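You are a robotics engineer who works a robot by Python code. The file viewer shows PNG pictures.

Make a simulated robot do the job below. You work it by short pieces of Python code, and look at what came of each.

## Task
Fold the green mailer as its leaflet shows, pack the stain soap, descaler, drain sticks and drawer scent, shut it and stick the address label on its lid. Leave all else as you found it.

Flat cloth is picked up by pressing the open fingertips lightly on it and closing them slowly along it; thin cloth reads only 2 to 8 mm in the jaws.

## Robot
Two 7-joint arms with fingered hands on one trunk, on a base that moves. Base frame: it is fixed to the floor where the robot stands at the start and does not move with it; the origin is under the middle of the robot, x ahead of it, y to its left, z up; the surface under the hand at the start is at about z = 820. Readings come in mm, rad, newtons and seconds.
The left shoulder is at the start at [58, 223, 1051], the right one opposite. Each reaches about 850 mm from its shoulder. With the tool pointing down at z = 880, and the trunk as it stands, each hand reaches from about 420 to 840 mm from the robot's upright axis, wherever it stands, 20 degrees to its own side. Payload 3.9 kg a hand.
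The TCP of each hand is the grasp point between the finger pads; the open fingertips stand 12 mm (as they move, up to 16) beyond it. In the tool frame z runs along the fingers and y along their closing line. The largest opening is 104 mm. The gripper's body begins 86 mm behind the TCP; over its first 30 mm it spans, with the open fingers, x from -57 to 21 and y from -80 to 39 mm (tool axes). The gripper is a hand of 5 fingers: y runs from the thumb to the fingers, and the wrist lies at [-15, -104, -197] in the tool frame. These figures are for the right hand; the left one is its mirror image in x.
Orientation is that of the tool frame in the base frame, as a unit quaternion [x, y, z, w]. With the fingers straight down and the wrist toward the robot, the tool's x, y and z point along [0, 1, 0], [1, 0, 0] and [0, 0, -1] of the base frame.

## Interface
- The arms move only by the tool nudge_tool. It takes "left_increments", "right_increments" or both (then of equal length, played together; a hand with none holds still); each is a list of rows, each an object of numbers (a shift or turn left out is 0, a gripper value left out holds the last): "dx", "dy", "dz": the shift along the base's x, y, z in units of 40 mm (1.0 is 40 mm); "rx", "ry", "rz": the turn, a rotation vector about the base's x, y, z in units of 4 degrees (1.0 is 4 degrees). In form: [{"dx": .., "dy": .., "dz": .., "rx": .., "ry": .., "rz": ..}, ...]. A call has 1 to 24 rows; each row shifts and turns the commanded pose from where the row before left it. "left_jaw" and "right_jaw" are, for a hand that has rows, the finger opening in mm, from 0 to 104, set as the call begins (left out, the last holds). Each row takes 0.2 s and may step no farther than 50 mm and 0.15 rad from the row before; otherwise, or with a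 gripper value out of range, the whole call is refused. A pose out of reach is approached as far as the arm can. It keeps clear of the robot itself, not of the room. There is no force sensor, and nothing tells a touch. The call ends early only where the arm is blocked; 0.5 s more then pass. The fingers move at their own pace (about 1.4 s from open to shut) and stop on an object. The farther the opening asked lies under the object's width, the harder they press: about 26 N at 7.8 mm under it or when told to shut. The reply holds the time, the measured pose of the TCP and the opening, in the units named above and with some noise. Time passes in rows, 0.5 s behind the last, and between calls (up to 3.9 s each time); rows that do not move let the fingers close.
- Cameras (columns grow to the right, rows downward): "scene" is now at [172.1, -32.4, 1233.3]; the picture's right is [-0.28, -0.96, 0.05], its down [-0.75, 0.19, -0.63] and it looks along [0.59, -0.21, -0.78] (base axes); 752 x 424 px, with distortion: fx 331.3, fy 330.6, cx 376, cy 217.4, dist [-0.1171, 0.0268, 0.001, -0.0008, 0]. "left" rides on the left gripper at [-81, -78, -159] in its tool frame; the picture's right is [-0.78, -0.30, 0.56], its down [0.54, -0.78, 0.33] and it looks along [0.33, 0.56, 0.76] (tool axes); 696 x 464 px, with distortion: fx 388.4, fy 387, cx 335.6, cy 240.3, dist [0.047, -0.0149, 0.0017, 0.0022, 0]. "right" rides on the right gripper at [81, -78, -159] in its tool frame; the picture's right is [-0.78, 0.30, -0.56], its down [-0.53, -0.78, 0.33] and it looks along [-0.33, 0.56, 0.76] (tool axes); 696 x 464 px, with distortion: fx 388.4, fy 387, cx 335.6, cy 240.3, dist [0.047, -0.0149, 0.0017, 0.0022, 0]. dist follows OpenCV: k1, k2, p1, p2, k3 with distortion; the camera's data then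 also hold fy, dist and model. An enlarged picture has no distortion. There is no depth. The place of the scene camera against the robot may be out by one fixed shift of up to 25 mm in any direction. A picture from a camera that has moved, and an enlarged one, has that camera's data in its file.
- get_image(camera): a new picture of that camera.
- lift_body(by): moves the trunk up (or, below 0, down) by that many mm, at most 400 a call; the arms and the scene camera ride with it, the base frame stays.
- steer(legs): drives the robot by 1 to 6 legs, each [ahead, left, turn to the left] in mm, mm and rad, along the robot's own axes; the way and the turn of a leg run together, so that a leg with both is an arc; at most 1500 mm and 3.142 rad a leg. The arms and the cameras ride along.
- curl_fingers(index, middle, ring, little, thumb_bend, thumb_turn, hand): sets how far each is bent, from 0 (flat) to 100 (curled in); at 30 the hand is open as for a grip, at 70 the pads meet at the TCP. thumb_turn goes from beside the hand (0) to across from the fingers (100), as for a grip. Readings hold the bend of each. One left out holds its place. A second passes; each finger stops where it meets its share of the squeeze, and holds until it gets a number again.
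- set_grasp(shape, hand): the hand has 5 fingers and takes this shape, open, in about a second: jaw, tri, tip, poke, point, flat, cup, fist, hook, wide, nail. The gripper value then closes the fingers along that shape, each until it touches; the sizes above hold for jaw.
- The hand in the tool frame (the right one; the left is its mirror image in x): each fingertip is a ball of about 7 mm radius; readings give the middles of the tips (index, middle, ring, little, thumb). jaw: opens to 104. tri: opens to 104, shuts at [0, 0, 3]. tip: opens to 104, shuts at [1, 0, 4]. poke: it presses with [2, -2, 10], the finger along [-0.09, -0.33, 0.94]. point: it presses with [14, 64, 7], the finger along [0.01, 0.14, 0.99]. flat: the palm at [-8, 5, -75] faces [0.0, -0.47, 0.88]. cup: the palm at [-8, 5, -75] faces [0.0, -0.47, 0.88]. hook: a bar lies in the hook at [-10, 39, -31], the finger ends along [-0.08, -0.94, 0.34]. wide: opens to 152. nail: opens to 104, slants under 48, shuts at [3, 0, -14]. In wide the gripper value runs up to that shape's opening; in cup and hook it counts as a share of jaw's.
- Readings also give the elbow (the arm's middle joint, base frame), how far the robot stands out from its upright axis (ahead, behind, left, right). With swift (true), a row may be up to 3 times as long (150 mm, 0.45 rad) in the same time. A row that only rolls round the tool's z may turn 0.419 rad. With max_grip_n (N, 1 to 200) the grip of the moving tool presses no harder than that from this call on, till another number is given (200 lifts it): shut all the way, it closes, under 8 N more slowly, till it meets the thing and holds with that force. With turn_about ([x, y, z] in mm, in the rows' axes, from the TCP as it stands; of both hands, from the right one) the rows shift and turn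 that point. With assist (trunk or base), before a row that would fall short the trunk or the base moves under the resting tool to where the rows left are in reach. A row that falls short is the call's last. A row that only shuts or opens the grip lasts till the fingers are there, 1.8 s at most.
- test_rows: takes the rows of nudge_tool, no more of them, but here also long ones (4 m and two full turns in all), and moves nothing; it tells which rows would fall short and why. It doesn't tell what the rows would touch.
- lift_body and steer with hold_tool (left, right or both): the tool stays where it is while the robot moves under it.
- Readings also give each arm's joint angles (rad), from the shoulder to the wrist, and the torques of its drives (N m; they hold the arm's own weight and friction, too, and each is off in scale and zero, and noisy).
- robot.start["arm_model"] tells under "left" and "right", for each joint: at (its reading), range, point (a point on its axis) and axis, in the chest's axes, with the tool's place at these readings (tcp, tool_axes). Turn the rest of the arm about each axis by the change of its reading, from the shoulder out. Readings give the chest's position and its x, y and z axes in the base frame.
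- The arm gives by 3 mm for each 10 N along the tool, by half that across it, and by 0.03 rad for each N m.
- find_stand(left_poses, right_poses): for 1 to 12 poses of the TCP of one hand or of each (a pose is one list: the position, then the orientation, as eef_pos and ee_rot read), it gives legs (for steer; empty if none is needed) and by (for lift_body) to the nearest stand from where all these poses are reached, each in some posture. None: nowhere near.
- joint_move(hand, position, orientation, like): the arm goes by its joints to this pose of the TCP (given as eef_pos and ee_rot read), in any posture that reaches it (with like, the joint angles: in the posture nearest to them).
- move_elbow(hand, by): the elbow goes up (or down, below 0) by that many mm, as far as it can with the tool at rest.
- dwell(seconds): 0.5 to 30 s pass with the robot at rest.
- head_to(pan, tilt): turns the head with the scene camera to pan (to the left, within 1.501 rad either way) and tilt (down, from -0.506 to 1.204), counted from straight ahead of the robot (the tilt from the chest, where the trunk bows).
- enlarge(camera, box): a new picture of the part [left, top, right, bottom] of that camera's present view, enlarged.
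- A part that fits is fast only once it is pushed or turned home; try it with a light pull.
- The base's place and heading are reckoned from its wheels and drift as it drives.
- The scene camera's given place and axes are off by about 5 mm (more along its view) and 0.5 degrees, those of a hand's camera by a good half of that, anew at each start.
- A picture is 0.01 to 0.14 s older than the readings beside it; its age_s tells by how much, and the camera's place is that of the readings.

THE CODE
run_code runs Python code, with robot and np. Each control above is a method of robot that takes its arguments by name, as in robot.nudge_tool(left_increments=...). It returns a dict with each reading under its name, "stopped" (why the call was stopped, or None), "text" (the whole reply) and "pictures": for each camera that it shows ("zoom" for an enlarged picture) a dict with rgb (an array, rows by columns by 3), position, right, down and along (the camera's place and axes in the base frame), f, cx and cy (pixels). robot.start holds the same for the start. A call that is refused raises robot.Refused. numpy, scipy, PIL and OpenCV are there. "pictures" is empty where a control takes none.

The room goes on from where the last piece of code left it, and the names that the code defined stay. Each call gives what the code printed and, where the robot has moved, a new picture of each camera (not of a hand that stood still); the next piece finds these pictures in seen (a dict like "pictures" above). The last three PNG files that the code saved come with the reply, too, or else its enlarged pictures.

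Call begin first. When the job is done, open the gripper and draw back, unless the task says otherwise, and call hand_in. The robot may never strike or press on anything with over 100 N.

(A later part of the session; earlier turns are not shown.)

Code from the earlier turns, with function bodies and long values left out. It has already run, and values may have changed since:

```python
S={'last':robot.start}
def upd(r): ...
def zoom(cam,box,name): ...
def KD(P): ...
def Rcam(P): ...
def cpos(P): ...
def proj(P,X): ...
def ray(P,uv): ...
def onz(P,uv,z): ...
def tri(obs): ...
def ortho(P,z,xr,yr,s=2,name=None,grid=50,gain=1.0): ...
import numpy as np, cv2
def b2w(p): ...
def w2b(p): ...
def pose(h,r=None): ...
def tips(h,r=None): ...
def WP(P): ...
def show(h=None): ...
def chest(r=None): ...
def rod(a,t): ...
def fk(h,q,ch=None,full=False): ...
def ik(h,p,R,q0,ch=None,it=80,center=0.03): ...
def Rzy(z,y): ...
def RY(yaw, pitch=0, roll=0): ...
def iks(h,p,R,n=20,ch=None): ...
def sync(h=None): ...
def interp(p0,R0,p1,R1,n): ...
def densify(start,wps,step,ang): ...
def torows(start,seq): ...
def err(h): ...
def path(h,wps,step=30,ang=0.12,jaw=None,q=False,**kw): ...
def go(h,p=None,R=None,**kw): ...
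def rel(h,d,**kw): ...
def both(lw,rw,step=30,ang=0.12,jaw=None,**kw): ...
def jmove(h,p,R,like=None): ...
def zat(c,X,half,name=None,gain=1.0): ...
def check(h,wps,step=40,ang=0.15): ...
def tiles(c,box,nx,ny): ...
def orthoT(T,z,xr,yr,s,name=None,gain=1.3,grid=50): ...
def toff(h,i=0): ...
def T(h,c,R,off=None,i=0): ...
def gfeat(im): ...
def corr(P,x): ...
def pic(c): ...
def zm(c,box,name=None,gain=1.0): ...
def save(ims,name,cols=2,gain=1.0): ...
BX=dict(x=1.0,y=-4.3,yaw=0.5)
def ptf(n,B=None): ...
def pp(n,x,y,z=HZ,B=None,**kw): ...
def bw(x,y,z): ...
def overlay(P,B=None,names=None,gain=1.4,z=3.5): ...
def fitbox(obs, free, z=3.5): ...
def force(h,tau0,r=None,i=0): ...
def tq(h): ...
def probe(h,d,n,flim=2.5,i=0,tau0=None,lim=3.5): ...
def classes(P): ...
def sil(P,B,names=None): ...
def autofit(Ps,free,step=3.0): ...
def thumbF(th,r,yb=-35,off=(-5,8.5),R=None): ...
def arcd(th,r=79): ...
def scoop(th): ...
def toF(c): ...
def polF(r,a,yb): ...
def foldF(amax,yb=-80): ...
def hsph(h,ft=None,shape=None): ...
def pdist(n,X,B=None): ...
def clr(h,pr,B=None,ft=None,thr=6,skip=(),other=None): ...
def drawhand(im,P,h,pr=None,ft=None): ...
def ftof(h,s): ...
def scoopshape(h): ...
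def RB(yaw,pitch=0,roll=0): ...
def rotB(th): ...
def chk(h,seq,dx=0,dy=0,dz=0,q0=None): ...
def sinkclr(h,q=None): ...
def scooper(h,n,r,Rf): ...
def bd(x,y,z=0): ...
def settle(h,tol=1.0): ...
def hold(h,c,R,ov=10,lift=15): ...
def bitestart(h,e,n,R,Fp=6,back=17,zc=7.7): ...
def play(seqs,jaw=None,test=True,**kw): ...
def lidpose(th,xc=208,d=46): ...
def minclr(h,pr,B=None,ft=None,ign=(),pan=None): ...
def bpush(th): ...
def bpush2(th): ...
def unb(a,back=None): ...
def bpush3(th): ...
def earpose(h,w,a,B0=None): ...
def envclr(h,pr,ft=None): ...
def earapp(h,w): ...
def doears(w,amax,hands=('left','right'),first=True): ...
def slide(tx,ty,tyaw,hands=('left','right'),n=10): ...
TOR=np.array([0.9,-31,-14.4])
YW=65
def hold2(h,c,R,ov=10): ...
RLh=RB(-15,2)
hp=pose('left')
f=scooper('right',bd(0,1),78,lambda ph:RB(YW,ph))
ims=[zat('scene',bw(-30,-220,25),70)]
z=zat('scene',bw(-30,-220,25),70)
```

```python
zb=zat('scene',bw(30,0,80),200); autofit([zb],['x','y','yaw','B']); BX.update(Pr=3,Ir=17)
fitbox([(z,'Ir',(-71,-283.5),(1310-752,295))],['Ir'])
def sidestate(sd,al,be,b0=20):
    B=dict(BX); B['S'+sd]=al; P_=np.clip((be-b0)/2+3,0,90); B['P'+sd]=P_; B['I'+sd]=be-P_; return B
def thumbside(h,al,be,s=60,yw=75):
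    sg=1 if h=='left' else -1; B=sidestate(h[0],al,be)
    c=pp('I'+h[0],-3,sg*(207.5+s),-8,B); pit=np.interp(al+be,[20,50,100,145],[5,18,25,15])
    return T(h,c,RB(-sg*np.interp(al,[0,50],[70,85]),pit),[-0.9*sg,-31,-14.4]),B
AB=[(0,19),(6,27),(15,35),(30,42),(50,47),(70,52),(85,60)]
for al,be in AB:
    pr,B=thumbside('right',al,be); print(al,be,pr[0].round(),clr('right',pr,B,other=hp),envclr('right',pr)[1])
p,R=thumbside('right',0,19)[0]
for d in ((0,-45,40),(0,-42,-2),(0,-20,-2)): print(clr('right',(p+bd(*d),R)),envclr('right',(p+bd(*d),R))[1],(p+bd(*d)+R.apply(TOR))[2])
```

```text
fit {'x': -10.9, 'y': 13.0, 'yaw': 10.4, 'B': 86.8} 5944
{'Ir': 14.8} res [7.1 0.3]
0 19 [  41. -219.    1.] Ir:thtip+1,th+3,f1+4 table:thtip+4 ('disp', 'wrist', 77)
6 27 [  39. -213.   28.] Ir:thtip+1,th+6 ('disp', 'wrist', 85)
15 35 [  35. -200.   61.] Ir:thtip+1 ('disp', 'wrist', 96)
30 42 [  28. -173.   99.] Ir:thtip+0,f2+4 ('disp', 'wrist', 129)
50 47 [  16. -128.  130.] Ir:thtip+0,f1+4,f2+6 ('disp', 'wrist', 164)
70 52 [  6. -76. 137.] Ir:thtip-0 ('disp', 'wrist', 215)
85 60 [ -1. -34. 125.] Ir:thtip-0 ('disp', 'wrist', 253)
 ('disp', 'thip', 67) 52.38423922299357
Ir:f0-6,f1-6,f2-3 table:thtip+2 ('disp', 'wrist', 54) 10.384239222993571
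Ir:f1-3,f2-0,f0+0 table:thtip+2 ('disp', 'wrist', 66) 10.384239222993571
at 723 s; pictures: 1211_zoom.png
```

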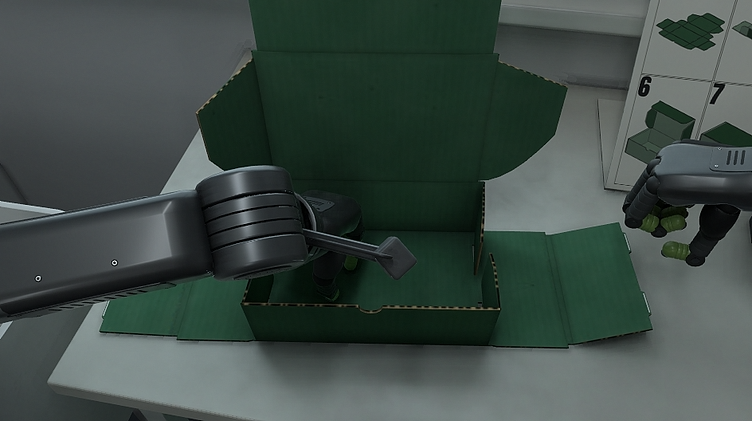

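```python
BX.update(y=10.5,yaw=10.0)
p,R=thumbside('right',0,19)[0]; c=p+R.apply(TOR); c[2]=11.5; R1=RB(70,9)
path('right',[T('right',c+bd(0,-31,45),R1,TOR)]); settle('right')
path('right',[T('right',c+bd(0,-31,0),R1,TOR),T('right',c,R1,TOR)],step=8)
ims=[zat('scene',bw(-30,-220,25),70)['rgb']*1.5]
path('right',[thumbside('right',*ab_)[0] for ab_ in AB[1:4]],step=12)
ims.append(overlay(zat('scene',bw(0,-170,60),100),sidestate('r',*AB[3]),['base','Sr','Pr','Ir']))
path('right',[thumbside('right',*ab_)[0] for ab_ in AB[4:6]],step=12)
ims.append(overlay(zat('scene',bw(0,-150,60),100),sidestate('r',*AB[5]),['base','Sr','Pr','Ir']))
ims.append(overlay(pic('left'),sidestate('r',*AB[5]),['base','Sr','Pr','Ir']))
save(ims,'z1.png')
```

```text
right at [43.7, -251.7, 48.4] err ([-0.9, 0.1, 1.3], 0.5) w 24.7 elb [-218.0, -546.0, 252.0]
right rebased [-0.8  0.1  1.3] 0.5
right at [38.5, -222.4, 1.4] err ([-0.7, -1.1, -0.7], 0.5) w 24.7 elb [-212.0, -534.0, 229.0]
right at [26.0, -175.0, 100.2] err ([-0.4, 0.4, 1.7], 0.5) w 25.0 elb [-205.0, -529.0, 239.0]
right at [6.7, -79.7, 137.6] err ([1.0, -0.9, 0.1], 0.5) w 25.0 elb [-156.0, -476.0, 248.0]
at 733 s; pictures: scene, right, z1.png
```

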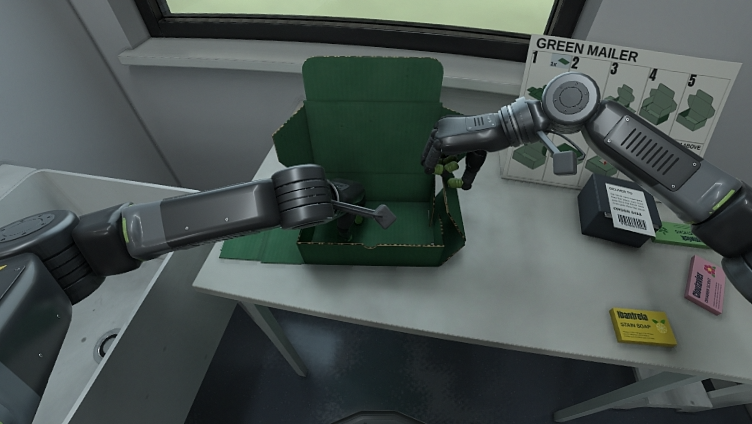

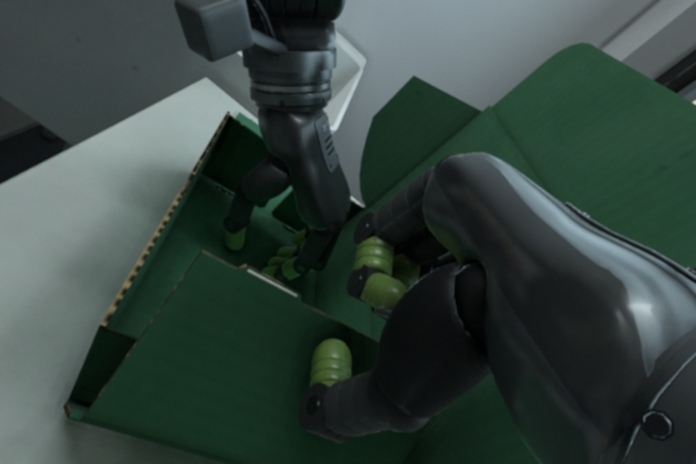

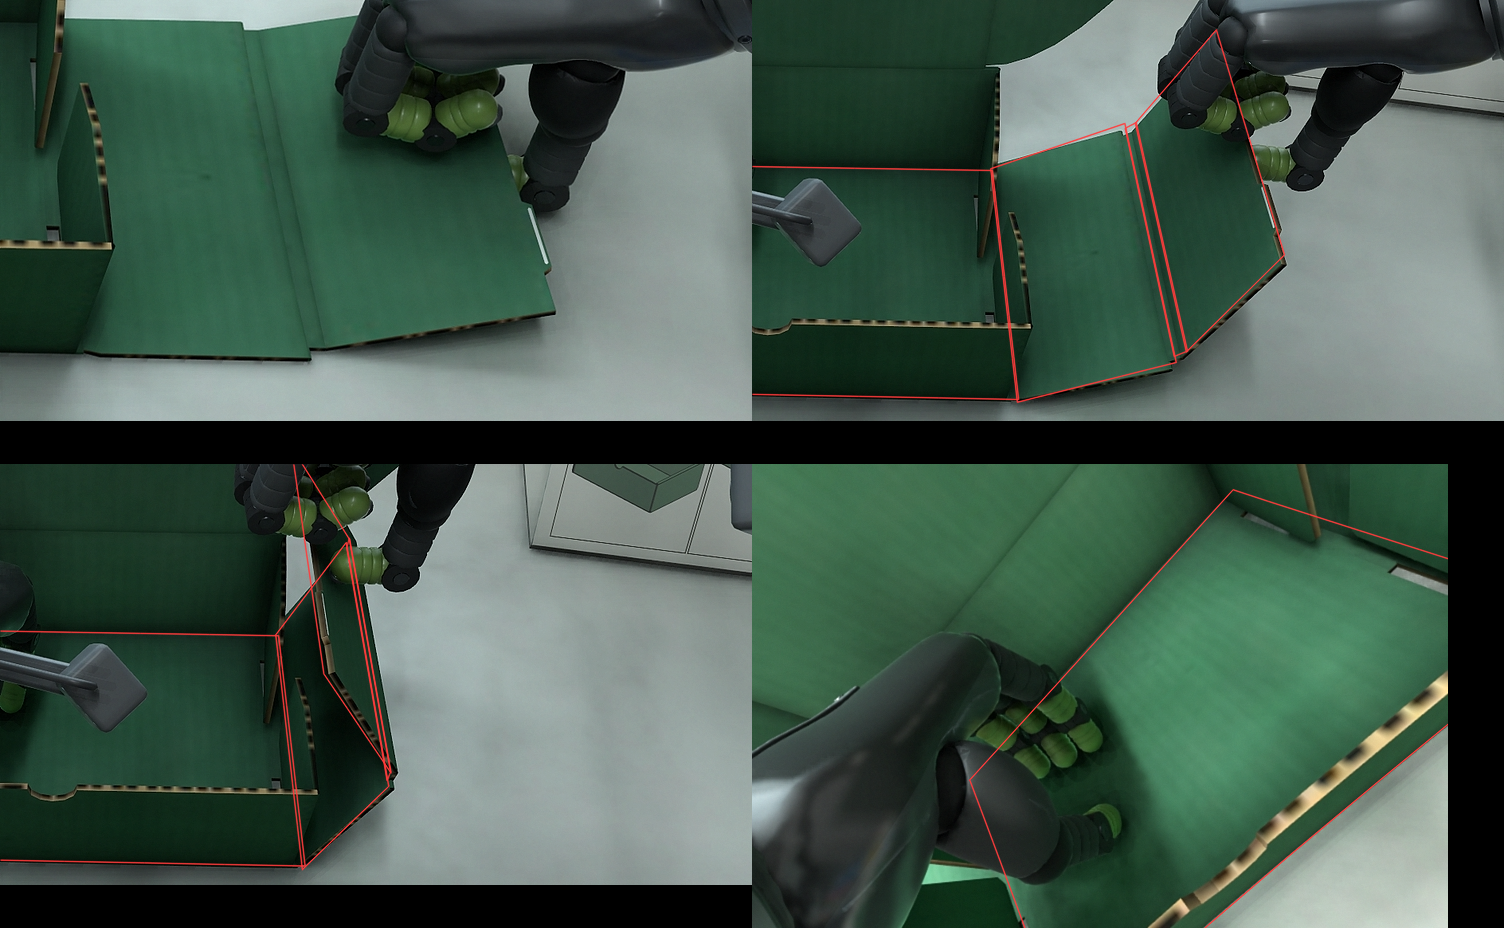

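```python
path('right',[thumbside('right',*ab_)[0] for ab_ in ((80,56),(89,64))],step=12)
ims=[overlay(zat('scene',bw(0,-120,60),85),sidestate('r',89,64),['base','Sr','Pr','Ir'],gain=1.7)]
path('right',[thumbside('right',*ab_)[0] for ab_ in ((80,54),(66,44),(54,32),(44,22))],step=14); upd(robot.dwell(seconds=0.5))
rel('right',bd(0,-60,20),q=True)
z=zat('scene',bw(0,-140,60),100); BX.update(Sr=52,Pr=8,Ir=22); ims.append(overlay(z,None,['base','Sr','Pr','Ir'],gain=1.7)); save(ims,'z1.png')
```

```text
right at [-3.7, -24.3, 119.5] err ([-0.0, 1.1, 0.9], 0.4) w 24.7 elb [-131.0, -432.0, 252.0]
right at [22.0, -169.4, 109.8] err ([-0.7, -0.5, -0.9], 0.7) w 24.7 elb [-192.0, -518.0, 243.0]
at 740 s; pictures: scene, right, z1.png
```

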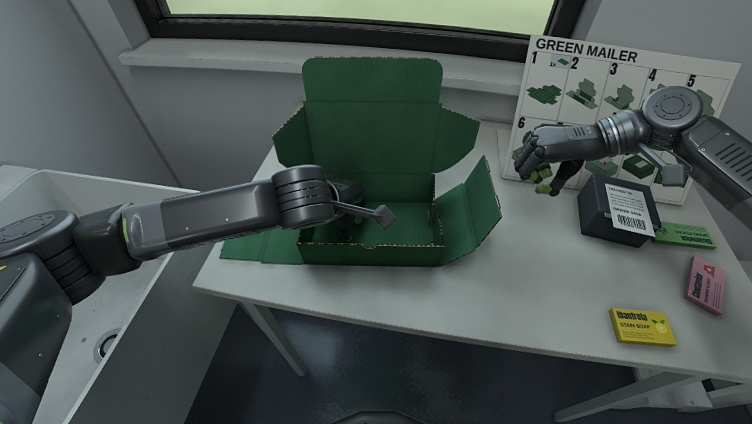

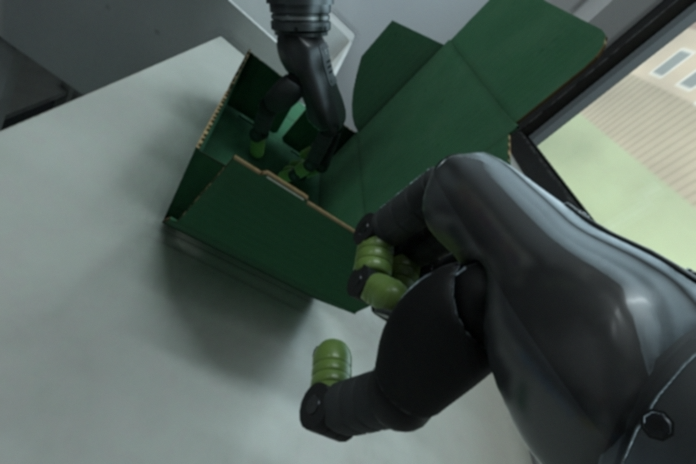

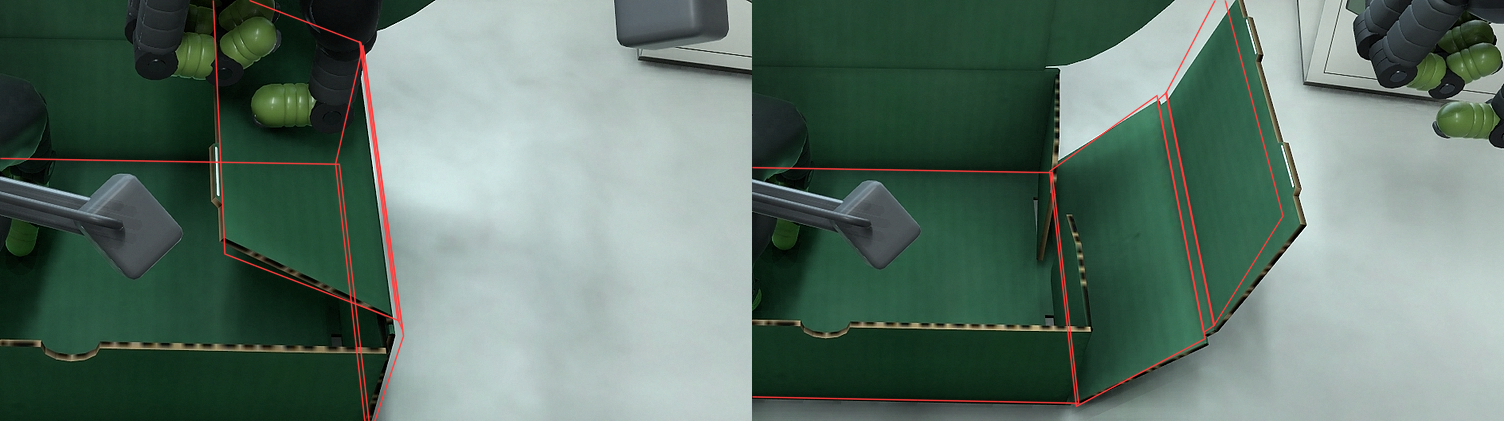

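```python
BX.update(Sr=50,Pr=4,Ir=18)
upd(robot.set_grasp(shape='jaw',hand='right')); path('right',[(None,None)]*6,jaw=50,q=True,max_grip_n=200); print(S['last']['right_fingertips'])
def jawft(h,w):
    a=ftof(h,'shut'); b=ftof(h,'jaw'); return a+(b-a)*w/104
def rollpose(h,al,be,s=48):
    sg=1 if h=='left' else -1; sd=h[0]; B=dict(BX); B['S'+sd]=al
    P_=np.interp(be,[20,60,100,180],[3,22,48,90]); B['P'+sd]=P_; B['I'+sd]=be-P_
    Bl=dict(B,x=0,y=0,yaw=0); Fp=pp('I'+sd,0,sg*(207.5+s),-6.5,Bl); u=120.5-sg*Fp[1]; zF=Fp[2]
    if be<=90: w=50; pit=np.interp(al+be,[70,110,150,181],[34,30,24,21])
    else:
        zt=np.interp(be,[90,120,150,180],[68,60,45,35]); du=u+8.5; w=np.hypot(du,zF-zt)-15; pit=np.degrees(np.arctan2(zF-zt,du))
    R=RB(-sg*87,pit); off=np.array([11.0*sg,w/2+7,4])
    return T(h,bw(*Fp),R,off),B,w,pit
for al,be in ((44,16),(50,22),(62,38),(75,45),(91,52),(91,70),(91,90),(91,105),(91,120),(91,135),(91,150),(91,165),(91,180)):
    pr,B,w,pit=rollpose('right',al,be)
    if al<50: B=dict(BX)
    print(al,be,'w %.0f pit %.0f'%(w,pit),clr('right',pr,B,ft=jawft('right',w),other=hp,thr=4),'|',clr('left',hp,B,skip=['base'],thr=12),envclr('right',pr)[1])
print(chk('right',[rollpose('right',*x)[0] for x in ((44,16),(75,45),(91,90),(91,135),(91,180))],q0=S['last']['right_joint angles']))
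```

```text
[[6.3, 31.8, 3.7], [-12.3, 32.8, 4.7], [-26.6, 32.1, -0.6], [-42.6, 36.1, -11.7], [0.1, -33.4, 3.2]]
44 16 w 50 pit 34  | table:thtip+3 ('disp', 'wrist', 65)
50 22 w 50 pit 34 Ir:f0-8,f1-7,f2-6 | table:thtip+3 ('disp', 'wrist', 77)
62 38 w 50 pit 31 Ir:f1-2,f0tip-1,f1tip+0 | table:thtip+3 ('disp', 'wrist', 108)
75 45 w 50 pit 28 Ir:f0tip-0,f1tip+0,f2tip+4 | table:thtip+3 ('disp', 'wrist', 134)
91 52 w 50 pit 25 Ir:f0tip-0,f1tip-0 | table:thtip+3 ('disp', 'wrist', 161)
91 70 w 50 pit 23 Ir:f1tip-0,f0tip+0 | table:thtip+3 ('disp', 'wrist', 166)
91 90 w 50 pit 21 Fer:thtip-1 Sr:thtip-2 Pr:thtip+2 Ir:f1tip-0,f0tip+0 | table:thtip+3 ('disp', 'wrist', 166)
91 105 w 51 pit 15 Fer:thtip+1 Sr:thtip-0 Ir:f1tip+0,f0tip+1,f2tip+4 | table:thtip+3 ('disp', 'wrist', 181)
91 120 w 47 pit 8 Fer:thtip+0 Sr:thtip-0 Ir:f1tip+0,f0tip+1,f2tip+3 | table:thtip+3 ('disp', 'wrist', 204)
91 135 w 41 pit 4 Fer:thtip+0 Sr:thtip-1 Ir:f1tip-0,f0tip+1,f2tip+3 | table:thtip+3 ('disp', 'wrist', 210)
91 150 w 32 pit 1 Fer:thtip+0 Sr:thtip-1 Ir:f1tip-0,f0tip+1,f2tip+2 | table:thtip+3 ('disp', 'wrist', 211)
91 165 w 22 pit -3 Fer:thtip+0 Sr:thtip-1 Ir:f1tip+0,f0tip+1,f2tip+1 | table:thtip+3 ('disp', 'wrist', 218)
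91 180 w 10 pit -3 Fer:thtip+0 Ber:f2tip-3,f1tip-0,f3tip+1 Sr:thtip-1 Ir:f1tip-0,f2tip+0,f0tip+1 | table:thtip+3 ('disp', 'wrist', 211)
0.47/141 0.63/149 0.74/153 0.74/197 0.75/214
at 743 s; pictures: scene, right
```

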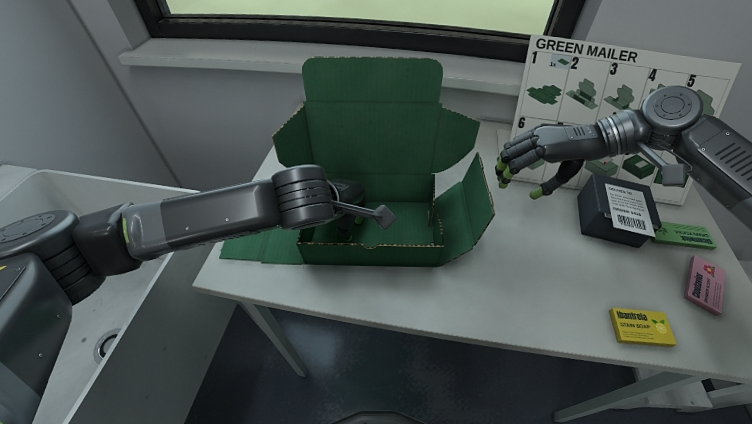

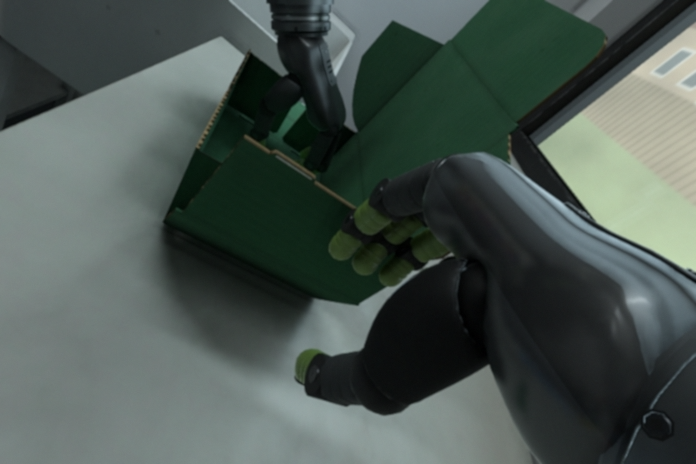

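```python
p,R=rollpose('right',44,16)[0]; path('right',[(p+bd(0,-15,0),R)],step=20); settle('right')
path('right',[rollpose('right',*x)[0] for x in ((50,22),(56,30),(62,38),(68,42),(75,45),(83,48),(91,52),(91,62),(91,72),(91,82),(91,90))],step=10)
B=rollpose('right',91,90)[1]
save([overlay(zat('scene',bw(0,-100,60),85),B,['base','Sr','Pr','Ir'],gain=1.7),pic('right')['rgb']*1.5],'z1.png')
```

```text
right at [22.4, -244.1, 83.8] err ([1.0, 1.0, -1.6], 0.6) w 49.8 elb [-223.0, -539.0, 216.0]
right rebased [ 0.4  1.3 -1.4] 0.5
right at [-6.7, -88.7, 87.7] err ([-0.2, -1.6, 0.6], 0.8) w 49.5 elb [-171.0, -483.0, 227.0]
at 751 s; pictures: scene, right, z1.png
```

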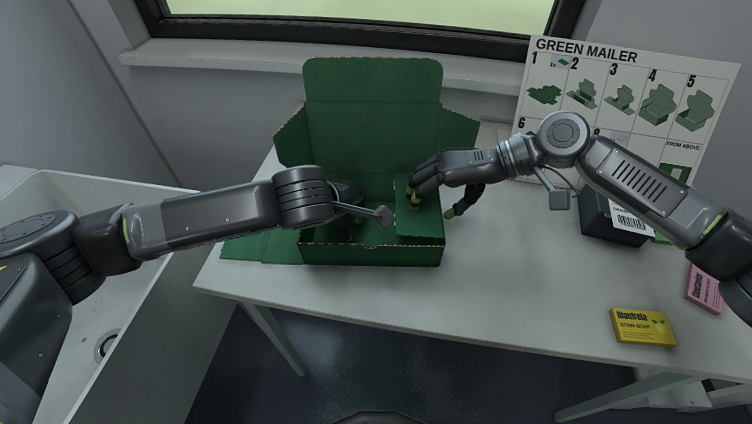

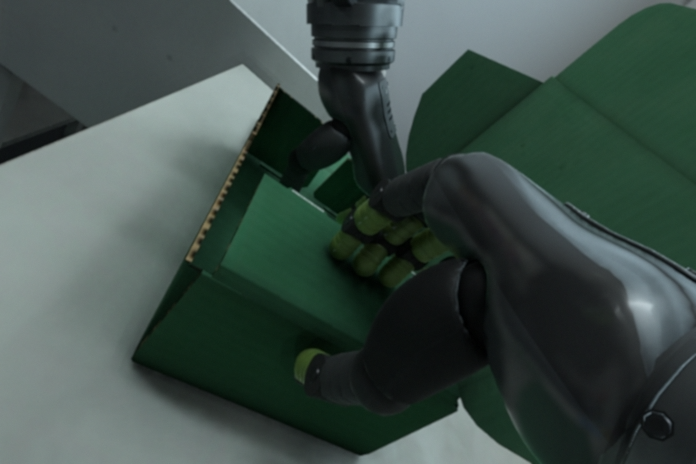

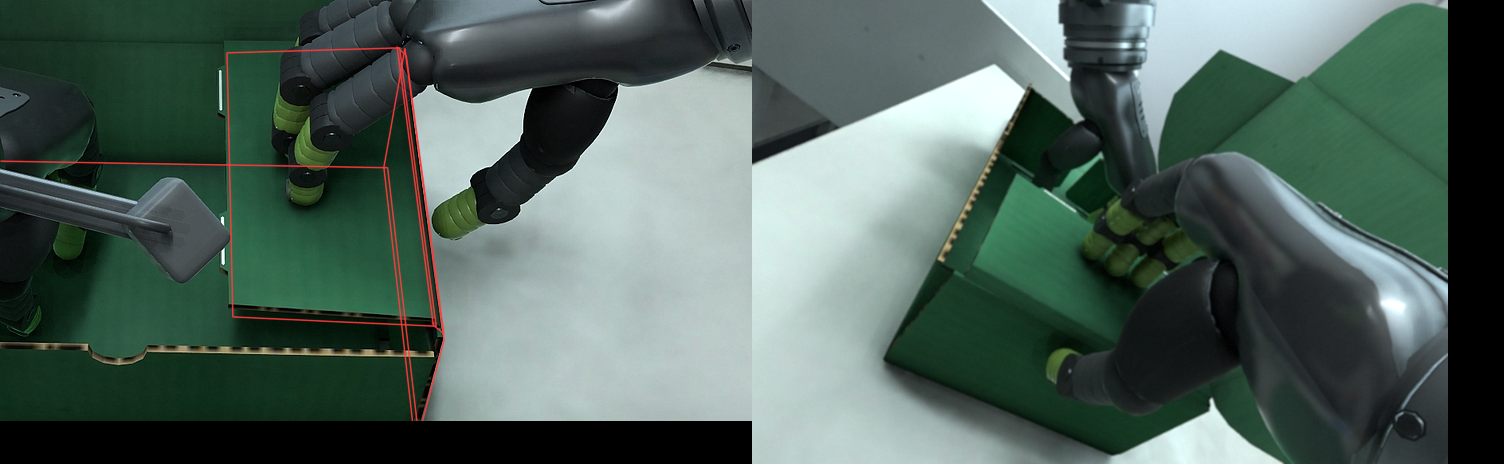

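```python
ims=[]
def rollstep(h,be,al=91):
    pr,B,w,pit=rollpose(h,al,be); r=path(h,[pr],step=7,ang=0.08,jaw=max(0,w),q=True); print(be,'w %.0f'%w,r[h+'_grip_width'],err(h),r[h+'_fingertips'][1],r[h+'_fingertips'][4]); return B
for be in (105,120,135):  B=rollstep('right',be)
ims.append(overlay(zat('scene',bw(0,-100,50),75),B,['base','Sr','Pr','Ir'],gain=1.7))
for be in (146,156,165):  B=rollstep('right',be)
ims.append(overlay(zat('scene',bw(0,-100,50),75),B,['base','Sr','Pr','Ir'],gain=1.7))
ims.append(pic('left')['rgb']*1.5); ims.append(pic('right')['rgb']*1.5)
save(ims,'z1.png')
```

```text
105 w 51 51.2 ([-1.4, -2.2, 1.6], 0.4) [-10.9, 34.0, 4.7] [0.1, -33.4, 3.2]
120 w 47 47.1 ([-0.6, -1.1, 1.4], 0.5) [-11.4, 30.1, 4.5] [0.2, -31.7, 3.3]
135 w 41 39.5 ([-0.7, -0.4, 0.9], 0.3) [-11.1, 28.6, 4.0] [-0.1, -28.3, 2.3]
146 w 35 33.9 ([-0.8, 0.1, 0.9], 0.4) [-10.7, 25.7, 4.0] [1.3, -21.9, 1.6]
156 w 28 26.9 ([0.2, -0.5, 1.7], 0.3) [-10.4, 21.0, 3.7] [0.7, -16.2, 1.8]
165 w 22 22.3 ([-0.6, -1.8, 1.8], 0.2) [-10.3, 17.9, 2.6] [1.8, -11.6, 0.9]
at 756 s; pictures: scene, right, z1.png
```

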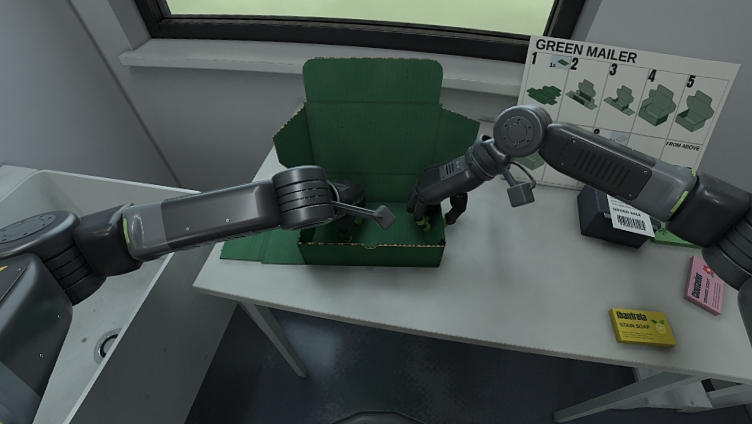

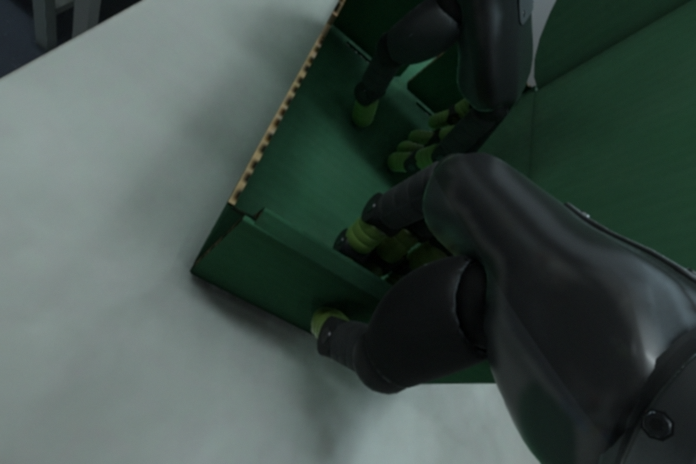

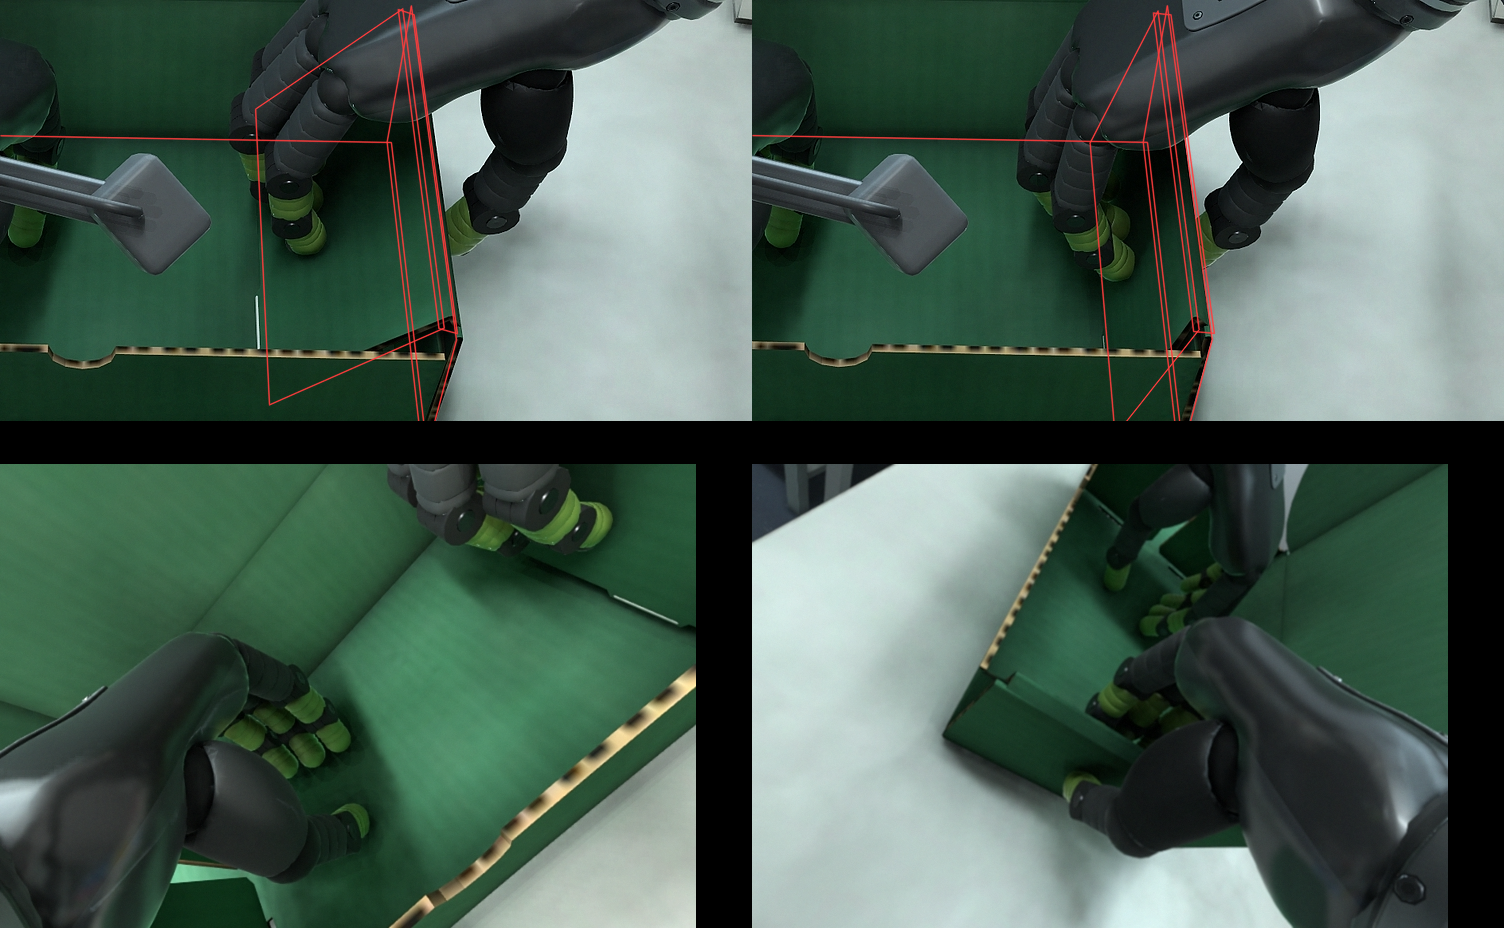

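```python
print(BX)
for h in ['left','right']:
    print(h, pose(h))
import os
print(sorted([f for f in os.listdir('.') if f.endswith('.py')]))
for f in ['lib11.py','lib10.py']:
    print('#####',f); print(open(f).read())
```

```text
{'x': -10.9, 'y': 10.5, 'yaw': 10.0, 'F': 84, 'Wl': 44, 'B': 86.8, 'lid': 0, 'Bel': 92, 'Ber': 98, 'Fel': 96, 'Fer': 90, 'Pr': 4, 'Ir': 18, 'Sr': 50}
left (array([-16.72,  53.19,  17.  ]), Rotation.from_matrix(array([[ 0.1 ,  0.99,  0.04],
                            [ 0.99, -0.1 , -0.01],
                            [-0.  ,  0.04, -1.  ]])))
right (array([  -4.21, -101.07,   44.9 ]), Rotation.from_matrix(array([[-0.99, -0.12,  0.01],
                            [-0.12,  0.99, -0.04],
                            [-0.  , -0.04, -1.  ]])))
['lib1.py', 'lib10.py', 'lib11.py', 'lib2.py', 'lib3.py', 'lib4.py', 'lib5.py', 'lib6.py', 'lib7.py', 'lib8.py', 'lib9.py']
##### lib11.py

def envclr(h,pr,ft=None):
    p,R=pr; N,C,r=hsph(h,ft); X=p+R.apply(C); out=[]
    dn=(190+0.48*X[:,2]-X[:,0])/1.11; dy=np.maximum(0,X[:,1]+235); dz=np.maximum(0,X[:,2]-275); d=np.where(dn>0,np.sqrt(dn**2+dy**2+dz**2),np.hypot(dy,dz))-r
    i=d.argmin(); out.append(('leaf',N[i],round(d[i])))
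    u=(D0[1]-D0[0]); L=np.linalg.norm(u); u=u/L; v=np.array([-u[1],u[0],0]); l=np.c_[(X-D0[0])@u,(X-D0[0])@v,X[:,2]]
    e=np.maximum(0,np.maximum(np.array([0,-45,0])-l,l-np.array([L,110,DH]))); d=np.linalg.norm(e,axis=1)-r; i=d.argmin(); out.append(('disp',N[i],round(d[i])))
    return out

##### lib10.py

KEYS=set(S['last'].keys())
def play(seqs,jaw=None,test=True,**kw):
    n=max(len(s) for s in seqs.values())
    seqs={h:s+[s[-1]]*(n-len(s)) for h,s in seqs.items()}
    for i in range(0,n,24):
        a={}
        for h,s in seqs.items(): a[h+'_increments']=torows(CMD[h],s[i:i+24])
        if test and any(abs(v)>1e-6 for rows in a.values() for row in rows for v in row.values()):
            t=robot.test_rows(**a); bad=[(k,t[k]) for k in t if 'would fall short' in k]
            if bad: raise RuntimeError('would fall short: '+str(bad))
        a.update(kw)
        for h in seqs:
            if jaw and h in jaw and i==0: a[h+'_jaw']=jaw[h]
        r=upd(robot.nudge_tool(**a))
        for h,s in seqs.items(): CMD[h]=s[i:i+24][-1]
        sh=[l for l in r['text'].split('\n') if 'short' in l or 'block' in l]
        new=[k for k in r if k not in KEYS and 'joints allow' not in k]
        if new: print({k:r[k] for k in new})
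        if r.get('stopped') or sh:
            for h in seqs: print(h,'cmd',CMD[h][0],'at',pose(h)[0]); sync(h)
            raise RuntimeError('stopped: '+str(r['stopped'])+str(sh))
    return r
at 756 s; pictures: none, as the robot has not moved
```

```python
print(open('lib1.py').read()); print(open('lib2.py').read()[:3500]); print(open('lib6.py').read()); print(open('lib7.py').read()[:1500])
Ps=[pic(c) for c in ('scene','left','right')]
save(Ps,'a.png',gain=1.3)
```

```text
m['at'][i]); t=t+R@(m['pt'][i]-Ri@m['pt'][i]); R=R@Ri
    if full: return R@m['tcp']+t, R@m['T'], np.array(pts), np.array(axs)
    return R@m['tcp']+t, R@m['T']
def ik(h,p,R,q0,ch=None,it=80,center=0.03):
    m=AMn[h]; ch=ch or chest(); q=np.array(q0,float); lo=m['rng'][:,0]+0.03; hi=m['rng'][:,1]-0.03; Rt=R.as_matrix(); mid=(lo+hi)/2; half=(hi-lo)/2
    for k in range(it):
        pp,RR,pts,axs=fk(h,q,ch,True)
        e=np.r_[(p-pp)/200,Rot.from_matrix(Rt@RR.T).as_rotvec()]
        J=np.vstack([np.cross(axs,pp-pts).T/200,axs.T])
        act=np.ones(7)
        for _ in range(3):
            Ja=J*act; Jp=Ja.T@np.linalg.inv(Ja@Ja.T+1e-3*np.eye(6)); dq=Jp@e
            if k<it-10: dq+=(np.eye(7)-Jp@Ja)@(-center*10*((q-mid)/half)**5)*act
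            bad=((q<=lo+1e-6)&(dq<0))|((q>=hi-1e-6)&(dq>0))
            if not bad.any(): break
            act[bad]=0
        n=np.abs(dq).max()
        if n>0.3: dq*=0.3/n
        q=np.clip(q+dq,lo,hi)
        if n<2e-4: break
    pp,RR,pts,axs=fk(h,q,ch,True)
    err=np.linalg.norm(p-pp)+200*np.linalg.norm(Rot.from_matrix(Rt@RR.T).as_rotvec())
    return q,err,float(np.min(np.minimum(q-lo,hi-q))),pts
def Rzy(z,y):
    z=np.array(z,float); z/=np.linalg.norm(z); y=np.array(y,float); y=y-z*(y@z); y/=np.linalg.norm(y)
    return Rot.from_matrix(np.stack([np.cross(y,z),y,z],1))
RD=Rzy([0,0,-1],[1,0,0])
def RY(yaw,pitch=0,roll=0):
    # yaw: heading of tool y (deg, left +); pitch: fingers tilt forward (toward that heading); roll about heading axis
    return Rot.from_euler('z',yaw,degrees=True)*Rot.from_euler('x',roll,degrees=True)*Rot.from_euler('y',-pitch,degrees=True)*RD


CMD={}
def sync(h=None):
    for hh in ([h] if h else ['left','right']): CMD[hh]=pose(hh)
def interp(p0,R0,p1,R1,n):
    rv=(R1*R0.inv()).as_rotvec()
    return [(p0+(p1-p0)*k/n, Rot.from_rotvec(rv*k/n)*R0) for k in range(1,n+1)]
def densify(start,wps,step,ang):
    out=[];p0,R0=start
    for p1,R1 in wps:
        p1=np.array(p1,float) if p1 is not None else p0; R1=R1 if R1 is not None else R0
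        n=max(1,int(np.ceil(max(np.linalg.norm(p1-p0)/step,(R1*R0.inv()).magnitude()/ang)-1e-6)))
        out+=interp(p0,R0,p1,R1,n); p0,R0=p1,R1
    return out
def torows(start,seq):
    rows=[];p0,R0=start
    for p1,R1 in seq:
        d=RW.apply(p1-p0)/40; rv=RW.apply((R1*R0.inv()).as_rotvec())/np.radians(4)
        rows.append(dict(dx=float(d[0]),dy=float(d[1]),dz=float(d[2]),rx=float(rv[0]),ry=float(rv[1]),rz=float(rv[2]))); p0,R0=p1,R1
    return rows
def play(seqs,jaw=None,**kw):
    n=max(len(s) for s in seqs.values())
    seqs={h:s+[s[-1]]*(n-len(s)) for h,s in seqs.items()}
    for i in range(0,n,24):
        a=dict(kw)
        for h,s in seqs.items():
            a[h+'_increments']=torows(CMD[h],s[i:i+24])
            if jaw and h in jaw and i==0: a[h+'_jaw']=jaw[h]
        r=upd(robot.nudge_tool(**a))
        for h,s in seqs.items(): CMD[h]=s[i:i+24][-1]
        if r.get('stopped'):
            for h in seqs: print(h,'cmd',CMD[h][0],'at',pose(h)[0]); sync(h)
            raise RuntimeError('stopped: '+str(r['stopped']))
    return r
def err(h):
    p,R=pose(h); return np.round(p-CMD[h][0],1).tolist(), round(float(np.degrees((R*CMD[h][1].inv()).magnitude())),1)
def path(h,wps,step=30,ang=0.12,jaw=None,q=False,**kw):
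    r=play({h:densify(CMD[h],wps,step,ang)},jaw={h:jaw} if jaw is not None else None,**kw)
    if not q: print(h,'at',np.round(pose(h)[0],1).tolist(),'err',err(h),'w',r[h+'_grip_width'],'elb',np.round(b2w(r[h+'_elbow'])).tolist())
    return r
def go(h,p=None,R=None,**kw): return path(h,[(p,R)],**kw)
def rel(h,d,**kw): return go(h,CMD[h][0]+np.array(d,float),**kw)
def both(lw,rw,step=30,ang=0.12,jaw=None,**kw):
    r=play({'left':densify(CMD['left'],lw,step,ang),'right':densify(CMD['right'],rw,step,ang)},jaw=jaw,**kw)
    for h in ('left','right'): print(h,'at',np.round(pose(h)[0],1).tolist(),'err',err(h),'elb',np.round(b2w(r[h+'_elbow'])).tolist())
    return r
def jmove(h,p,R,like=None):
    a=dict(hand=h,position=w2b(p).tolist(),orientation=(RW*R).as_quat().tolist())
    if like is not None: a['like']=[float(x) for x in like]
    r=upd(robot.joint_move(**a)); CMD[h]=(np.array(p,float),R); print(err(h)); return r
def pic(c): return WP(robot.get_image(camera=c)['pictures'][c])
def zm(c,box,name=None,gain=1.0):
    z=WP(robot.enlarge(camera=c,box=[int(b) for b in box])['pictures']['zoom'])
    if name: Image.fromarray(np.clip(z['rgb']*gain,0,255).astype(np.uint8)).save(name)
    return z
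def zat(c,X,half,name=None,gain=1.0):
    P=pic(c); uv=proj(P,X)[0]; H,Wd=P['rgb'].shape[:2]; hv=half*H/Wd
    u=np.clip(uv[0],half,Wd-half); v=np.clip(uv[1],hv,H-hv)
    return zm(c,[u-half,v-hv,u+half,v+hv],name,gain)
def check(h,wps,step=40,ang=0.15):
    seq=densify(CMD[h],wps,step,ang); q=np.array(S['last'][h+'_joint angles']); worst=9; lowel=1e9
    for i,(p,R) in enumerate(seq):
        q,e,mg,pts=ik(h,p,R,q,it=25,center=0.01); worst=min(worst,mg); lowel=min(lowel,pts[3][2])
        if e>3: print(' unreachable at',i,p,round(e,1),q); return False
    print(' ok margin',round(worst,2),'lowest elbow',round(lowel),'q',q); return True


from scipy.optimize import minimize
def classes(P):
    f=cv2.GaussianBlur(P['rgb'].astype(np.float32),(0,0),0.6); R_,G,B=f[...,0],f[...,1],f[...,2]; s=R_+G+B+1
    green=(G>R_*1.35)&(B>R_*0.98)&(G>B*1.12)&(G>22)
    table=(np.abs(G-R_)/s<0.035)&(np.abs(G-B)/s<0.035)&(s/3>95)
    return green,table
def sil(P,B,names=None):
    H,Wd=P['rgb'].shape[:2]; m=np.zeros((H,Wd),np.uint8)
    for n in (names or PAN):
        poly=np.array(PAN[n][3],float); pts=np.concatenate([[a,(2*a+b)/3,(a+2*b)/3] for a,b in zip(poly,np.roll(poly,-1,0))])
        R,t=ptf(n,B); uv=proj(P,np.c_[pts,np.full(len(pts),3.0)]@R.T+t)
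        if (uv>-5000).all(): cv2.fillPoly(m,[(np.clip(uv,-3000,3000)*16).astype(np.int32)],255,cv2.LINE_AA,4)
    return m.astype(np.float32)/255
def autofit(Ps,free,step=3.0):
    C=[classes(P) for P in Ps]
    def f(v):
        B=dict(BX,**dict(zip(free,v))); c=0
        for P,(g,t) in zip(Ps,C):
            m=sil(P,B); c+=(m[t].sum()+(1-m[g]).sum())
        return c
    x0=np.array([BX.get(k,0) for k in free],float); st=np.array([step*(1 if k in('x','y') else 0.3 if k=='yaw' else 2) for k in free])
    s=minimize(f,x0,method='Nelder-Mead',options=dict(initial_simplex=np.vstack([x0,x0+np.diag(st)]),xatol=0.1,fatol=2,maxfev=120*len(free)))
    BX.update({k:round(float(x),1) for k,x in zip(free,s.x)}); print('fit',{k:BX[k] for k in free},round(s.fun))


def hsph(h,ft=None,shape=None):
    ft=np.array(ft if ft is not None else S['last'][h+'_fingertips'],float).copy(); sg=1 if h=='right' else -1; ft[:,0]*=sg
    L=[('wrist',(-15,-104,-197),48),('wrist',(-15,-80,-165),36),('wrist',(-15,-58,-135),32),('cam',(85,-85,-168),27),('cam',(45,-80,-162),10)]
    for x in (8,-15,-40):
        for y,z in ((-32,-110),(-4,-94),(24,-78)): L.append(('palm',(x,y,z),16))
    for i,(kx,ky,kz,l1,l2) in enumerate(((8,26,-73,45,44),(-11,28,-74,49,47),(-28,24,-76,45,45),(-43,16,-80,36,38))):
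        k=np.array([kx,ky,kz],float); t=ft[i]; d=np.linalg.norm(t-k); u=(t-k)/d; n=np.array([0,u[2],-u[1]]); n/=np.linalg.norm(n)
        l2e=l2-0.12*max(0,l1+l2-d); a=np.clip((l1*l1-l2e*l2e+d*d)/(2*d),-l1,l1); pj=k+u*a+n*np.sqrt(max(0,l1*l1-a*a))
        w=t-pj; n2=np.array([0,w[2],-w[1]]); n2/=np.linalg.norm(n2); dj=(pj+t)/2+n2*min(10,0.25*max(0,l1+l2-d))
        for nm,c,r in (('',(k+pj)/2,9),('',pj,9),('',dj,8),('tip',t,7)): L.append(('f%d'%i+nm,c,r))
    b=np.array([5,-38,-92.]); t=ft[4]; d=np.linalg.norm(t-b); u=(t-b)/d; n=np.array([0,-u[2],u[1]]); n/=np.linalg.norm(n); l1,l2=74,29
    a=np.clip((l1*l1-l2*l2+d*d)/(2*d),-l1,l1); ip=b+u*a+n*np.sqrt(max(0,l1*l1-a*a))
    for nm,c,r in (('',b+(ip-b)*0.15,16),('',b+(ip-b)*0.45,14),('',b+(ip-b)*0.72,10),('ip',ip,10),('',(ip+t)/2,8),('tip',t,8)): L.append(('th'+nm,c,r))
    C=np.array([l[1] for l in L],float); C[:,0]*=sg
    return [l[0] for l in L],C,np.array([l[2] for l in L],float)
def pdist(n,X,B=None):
at 756 s; pictures: a.png
```

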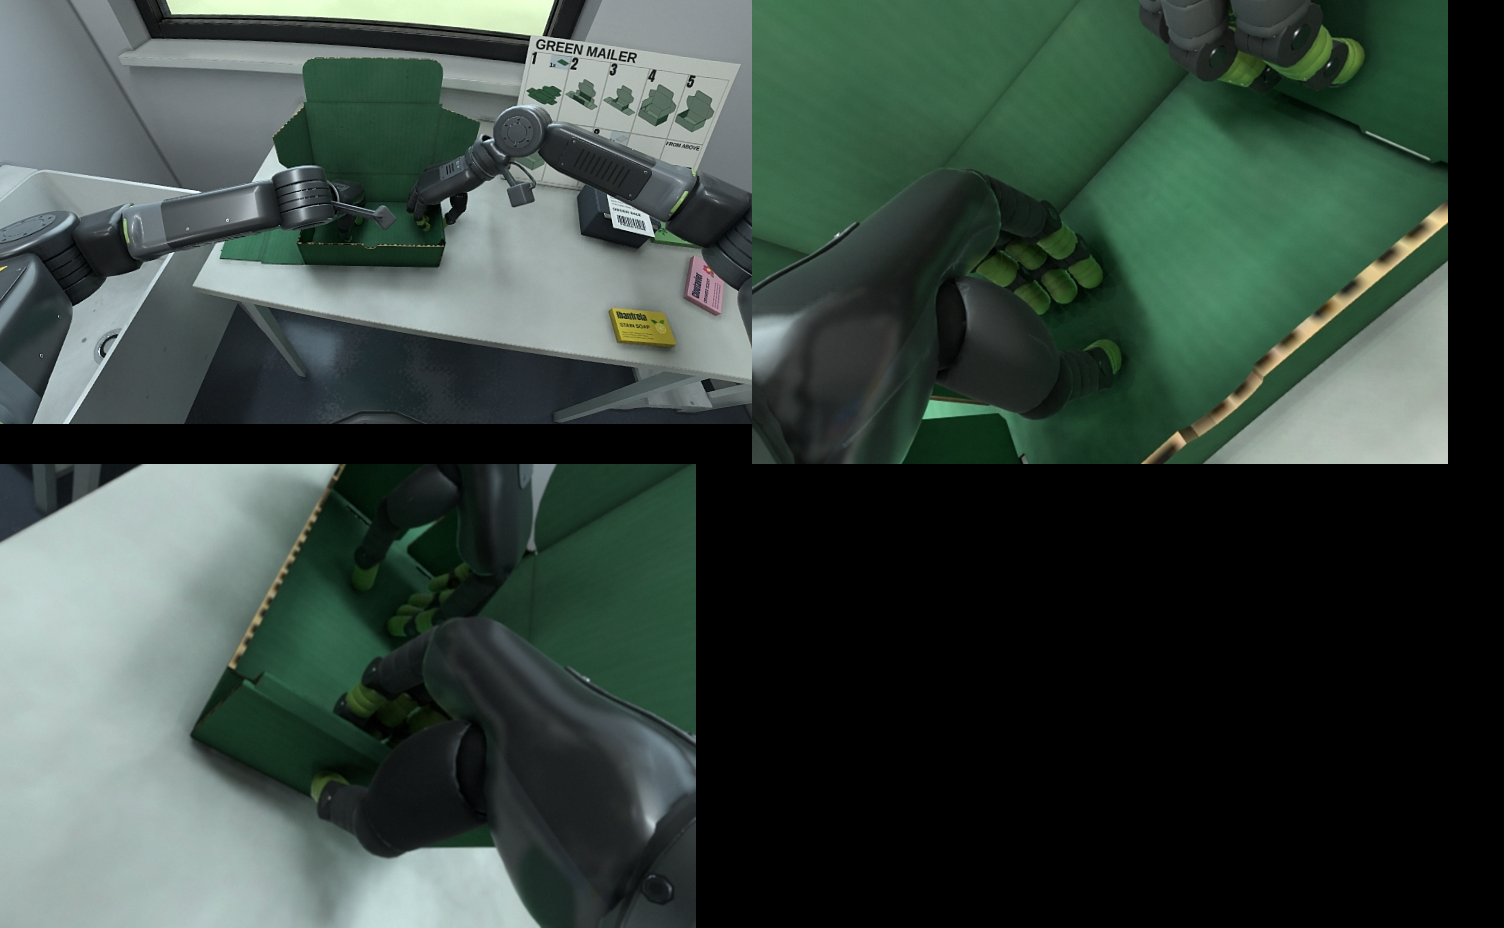

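```python
rollstep('right',173)
z1=zm('left',[420,0,696,200])
rollstep('right',180)
z2=zm('left',[420,0,696,200])
save([z1,z2],'a.png',gain=2.2)
```

```text
173 w 15 19.0 ([-1.1, -0.2, 3.5], 0.7) [-11.0, 16.0, 2.0] [1.0, -9.3, 1.2]
180 w 10 15.1 ([0.3, -0.1, 4.4], 0.2) [-11.2, 13.5, 2.0] [0.3, -5.8, -0.5]
at 757 s; pictures: scene, right, a.png
```

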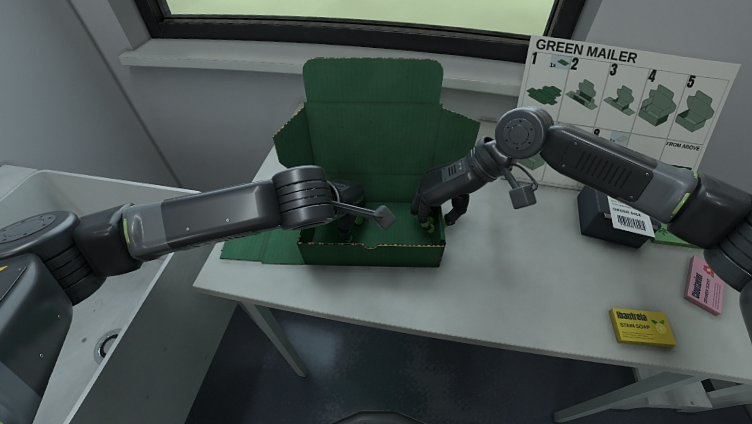

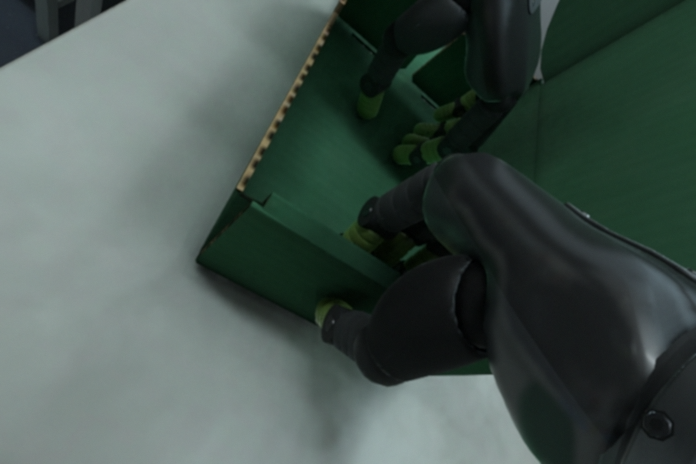

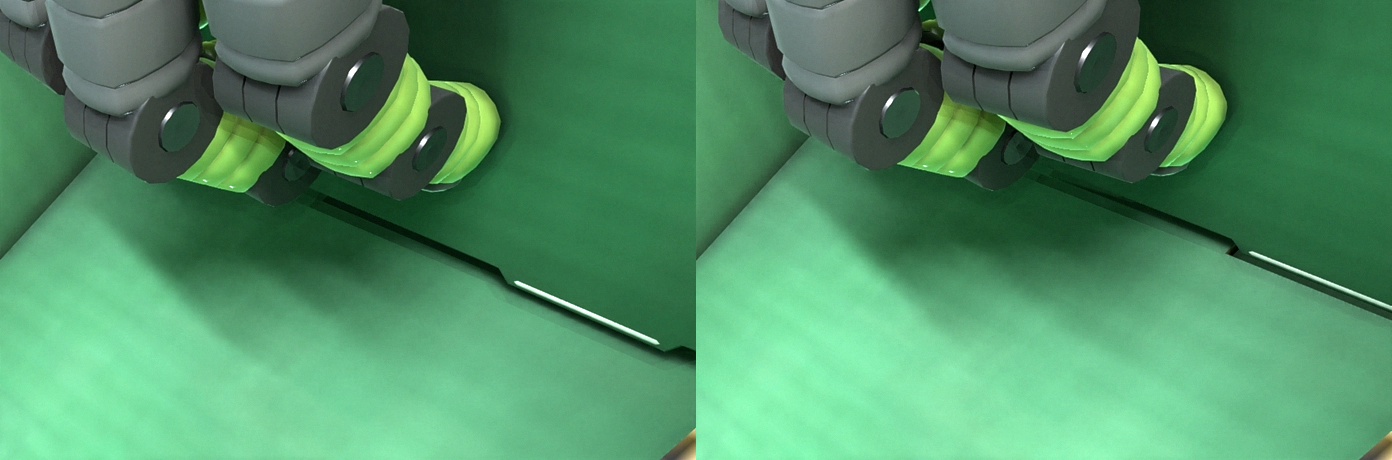

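```python
r=path('right',[(None,None)]*5,jaw=0)
print(r['right_fingertips'])
z1=zm('left',[420,0,696,200])
z2=zm('right',[150,130,450,330])
save([z1,z2],'a.png',gain=2.2)
```

```text
right at [-2.7, -105.0, 43.0] err ([-0.4, 0.2, 4.7], 0.5) w 12.6 elb [-139.0, -448.0, 254.0]
[[3.8, 12.0, 2.8], [-11.0, 13.1, 3.2], [-27.5, 13.2, -1.6], [-42.1, 12.7, -11.6], [0.5, -6.6, 0.1]]
at 759 s; pictures: scene, a.png
```

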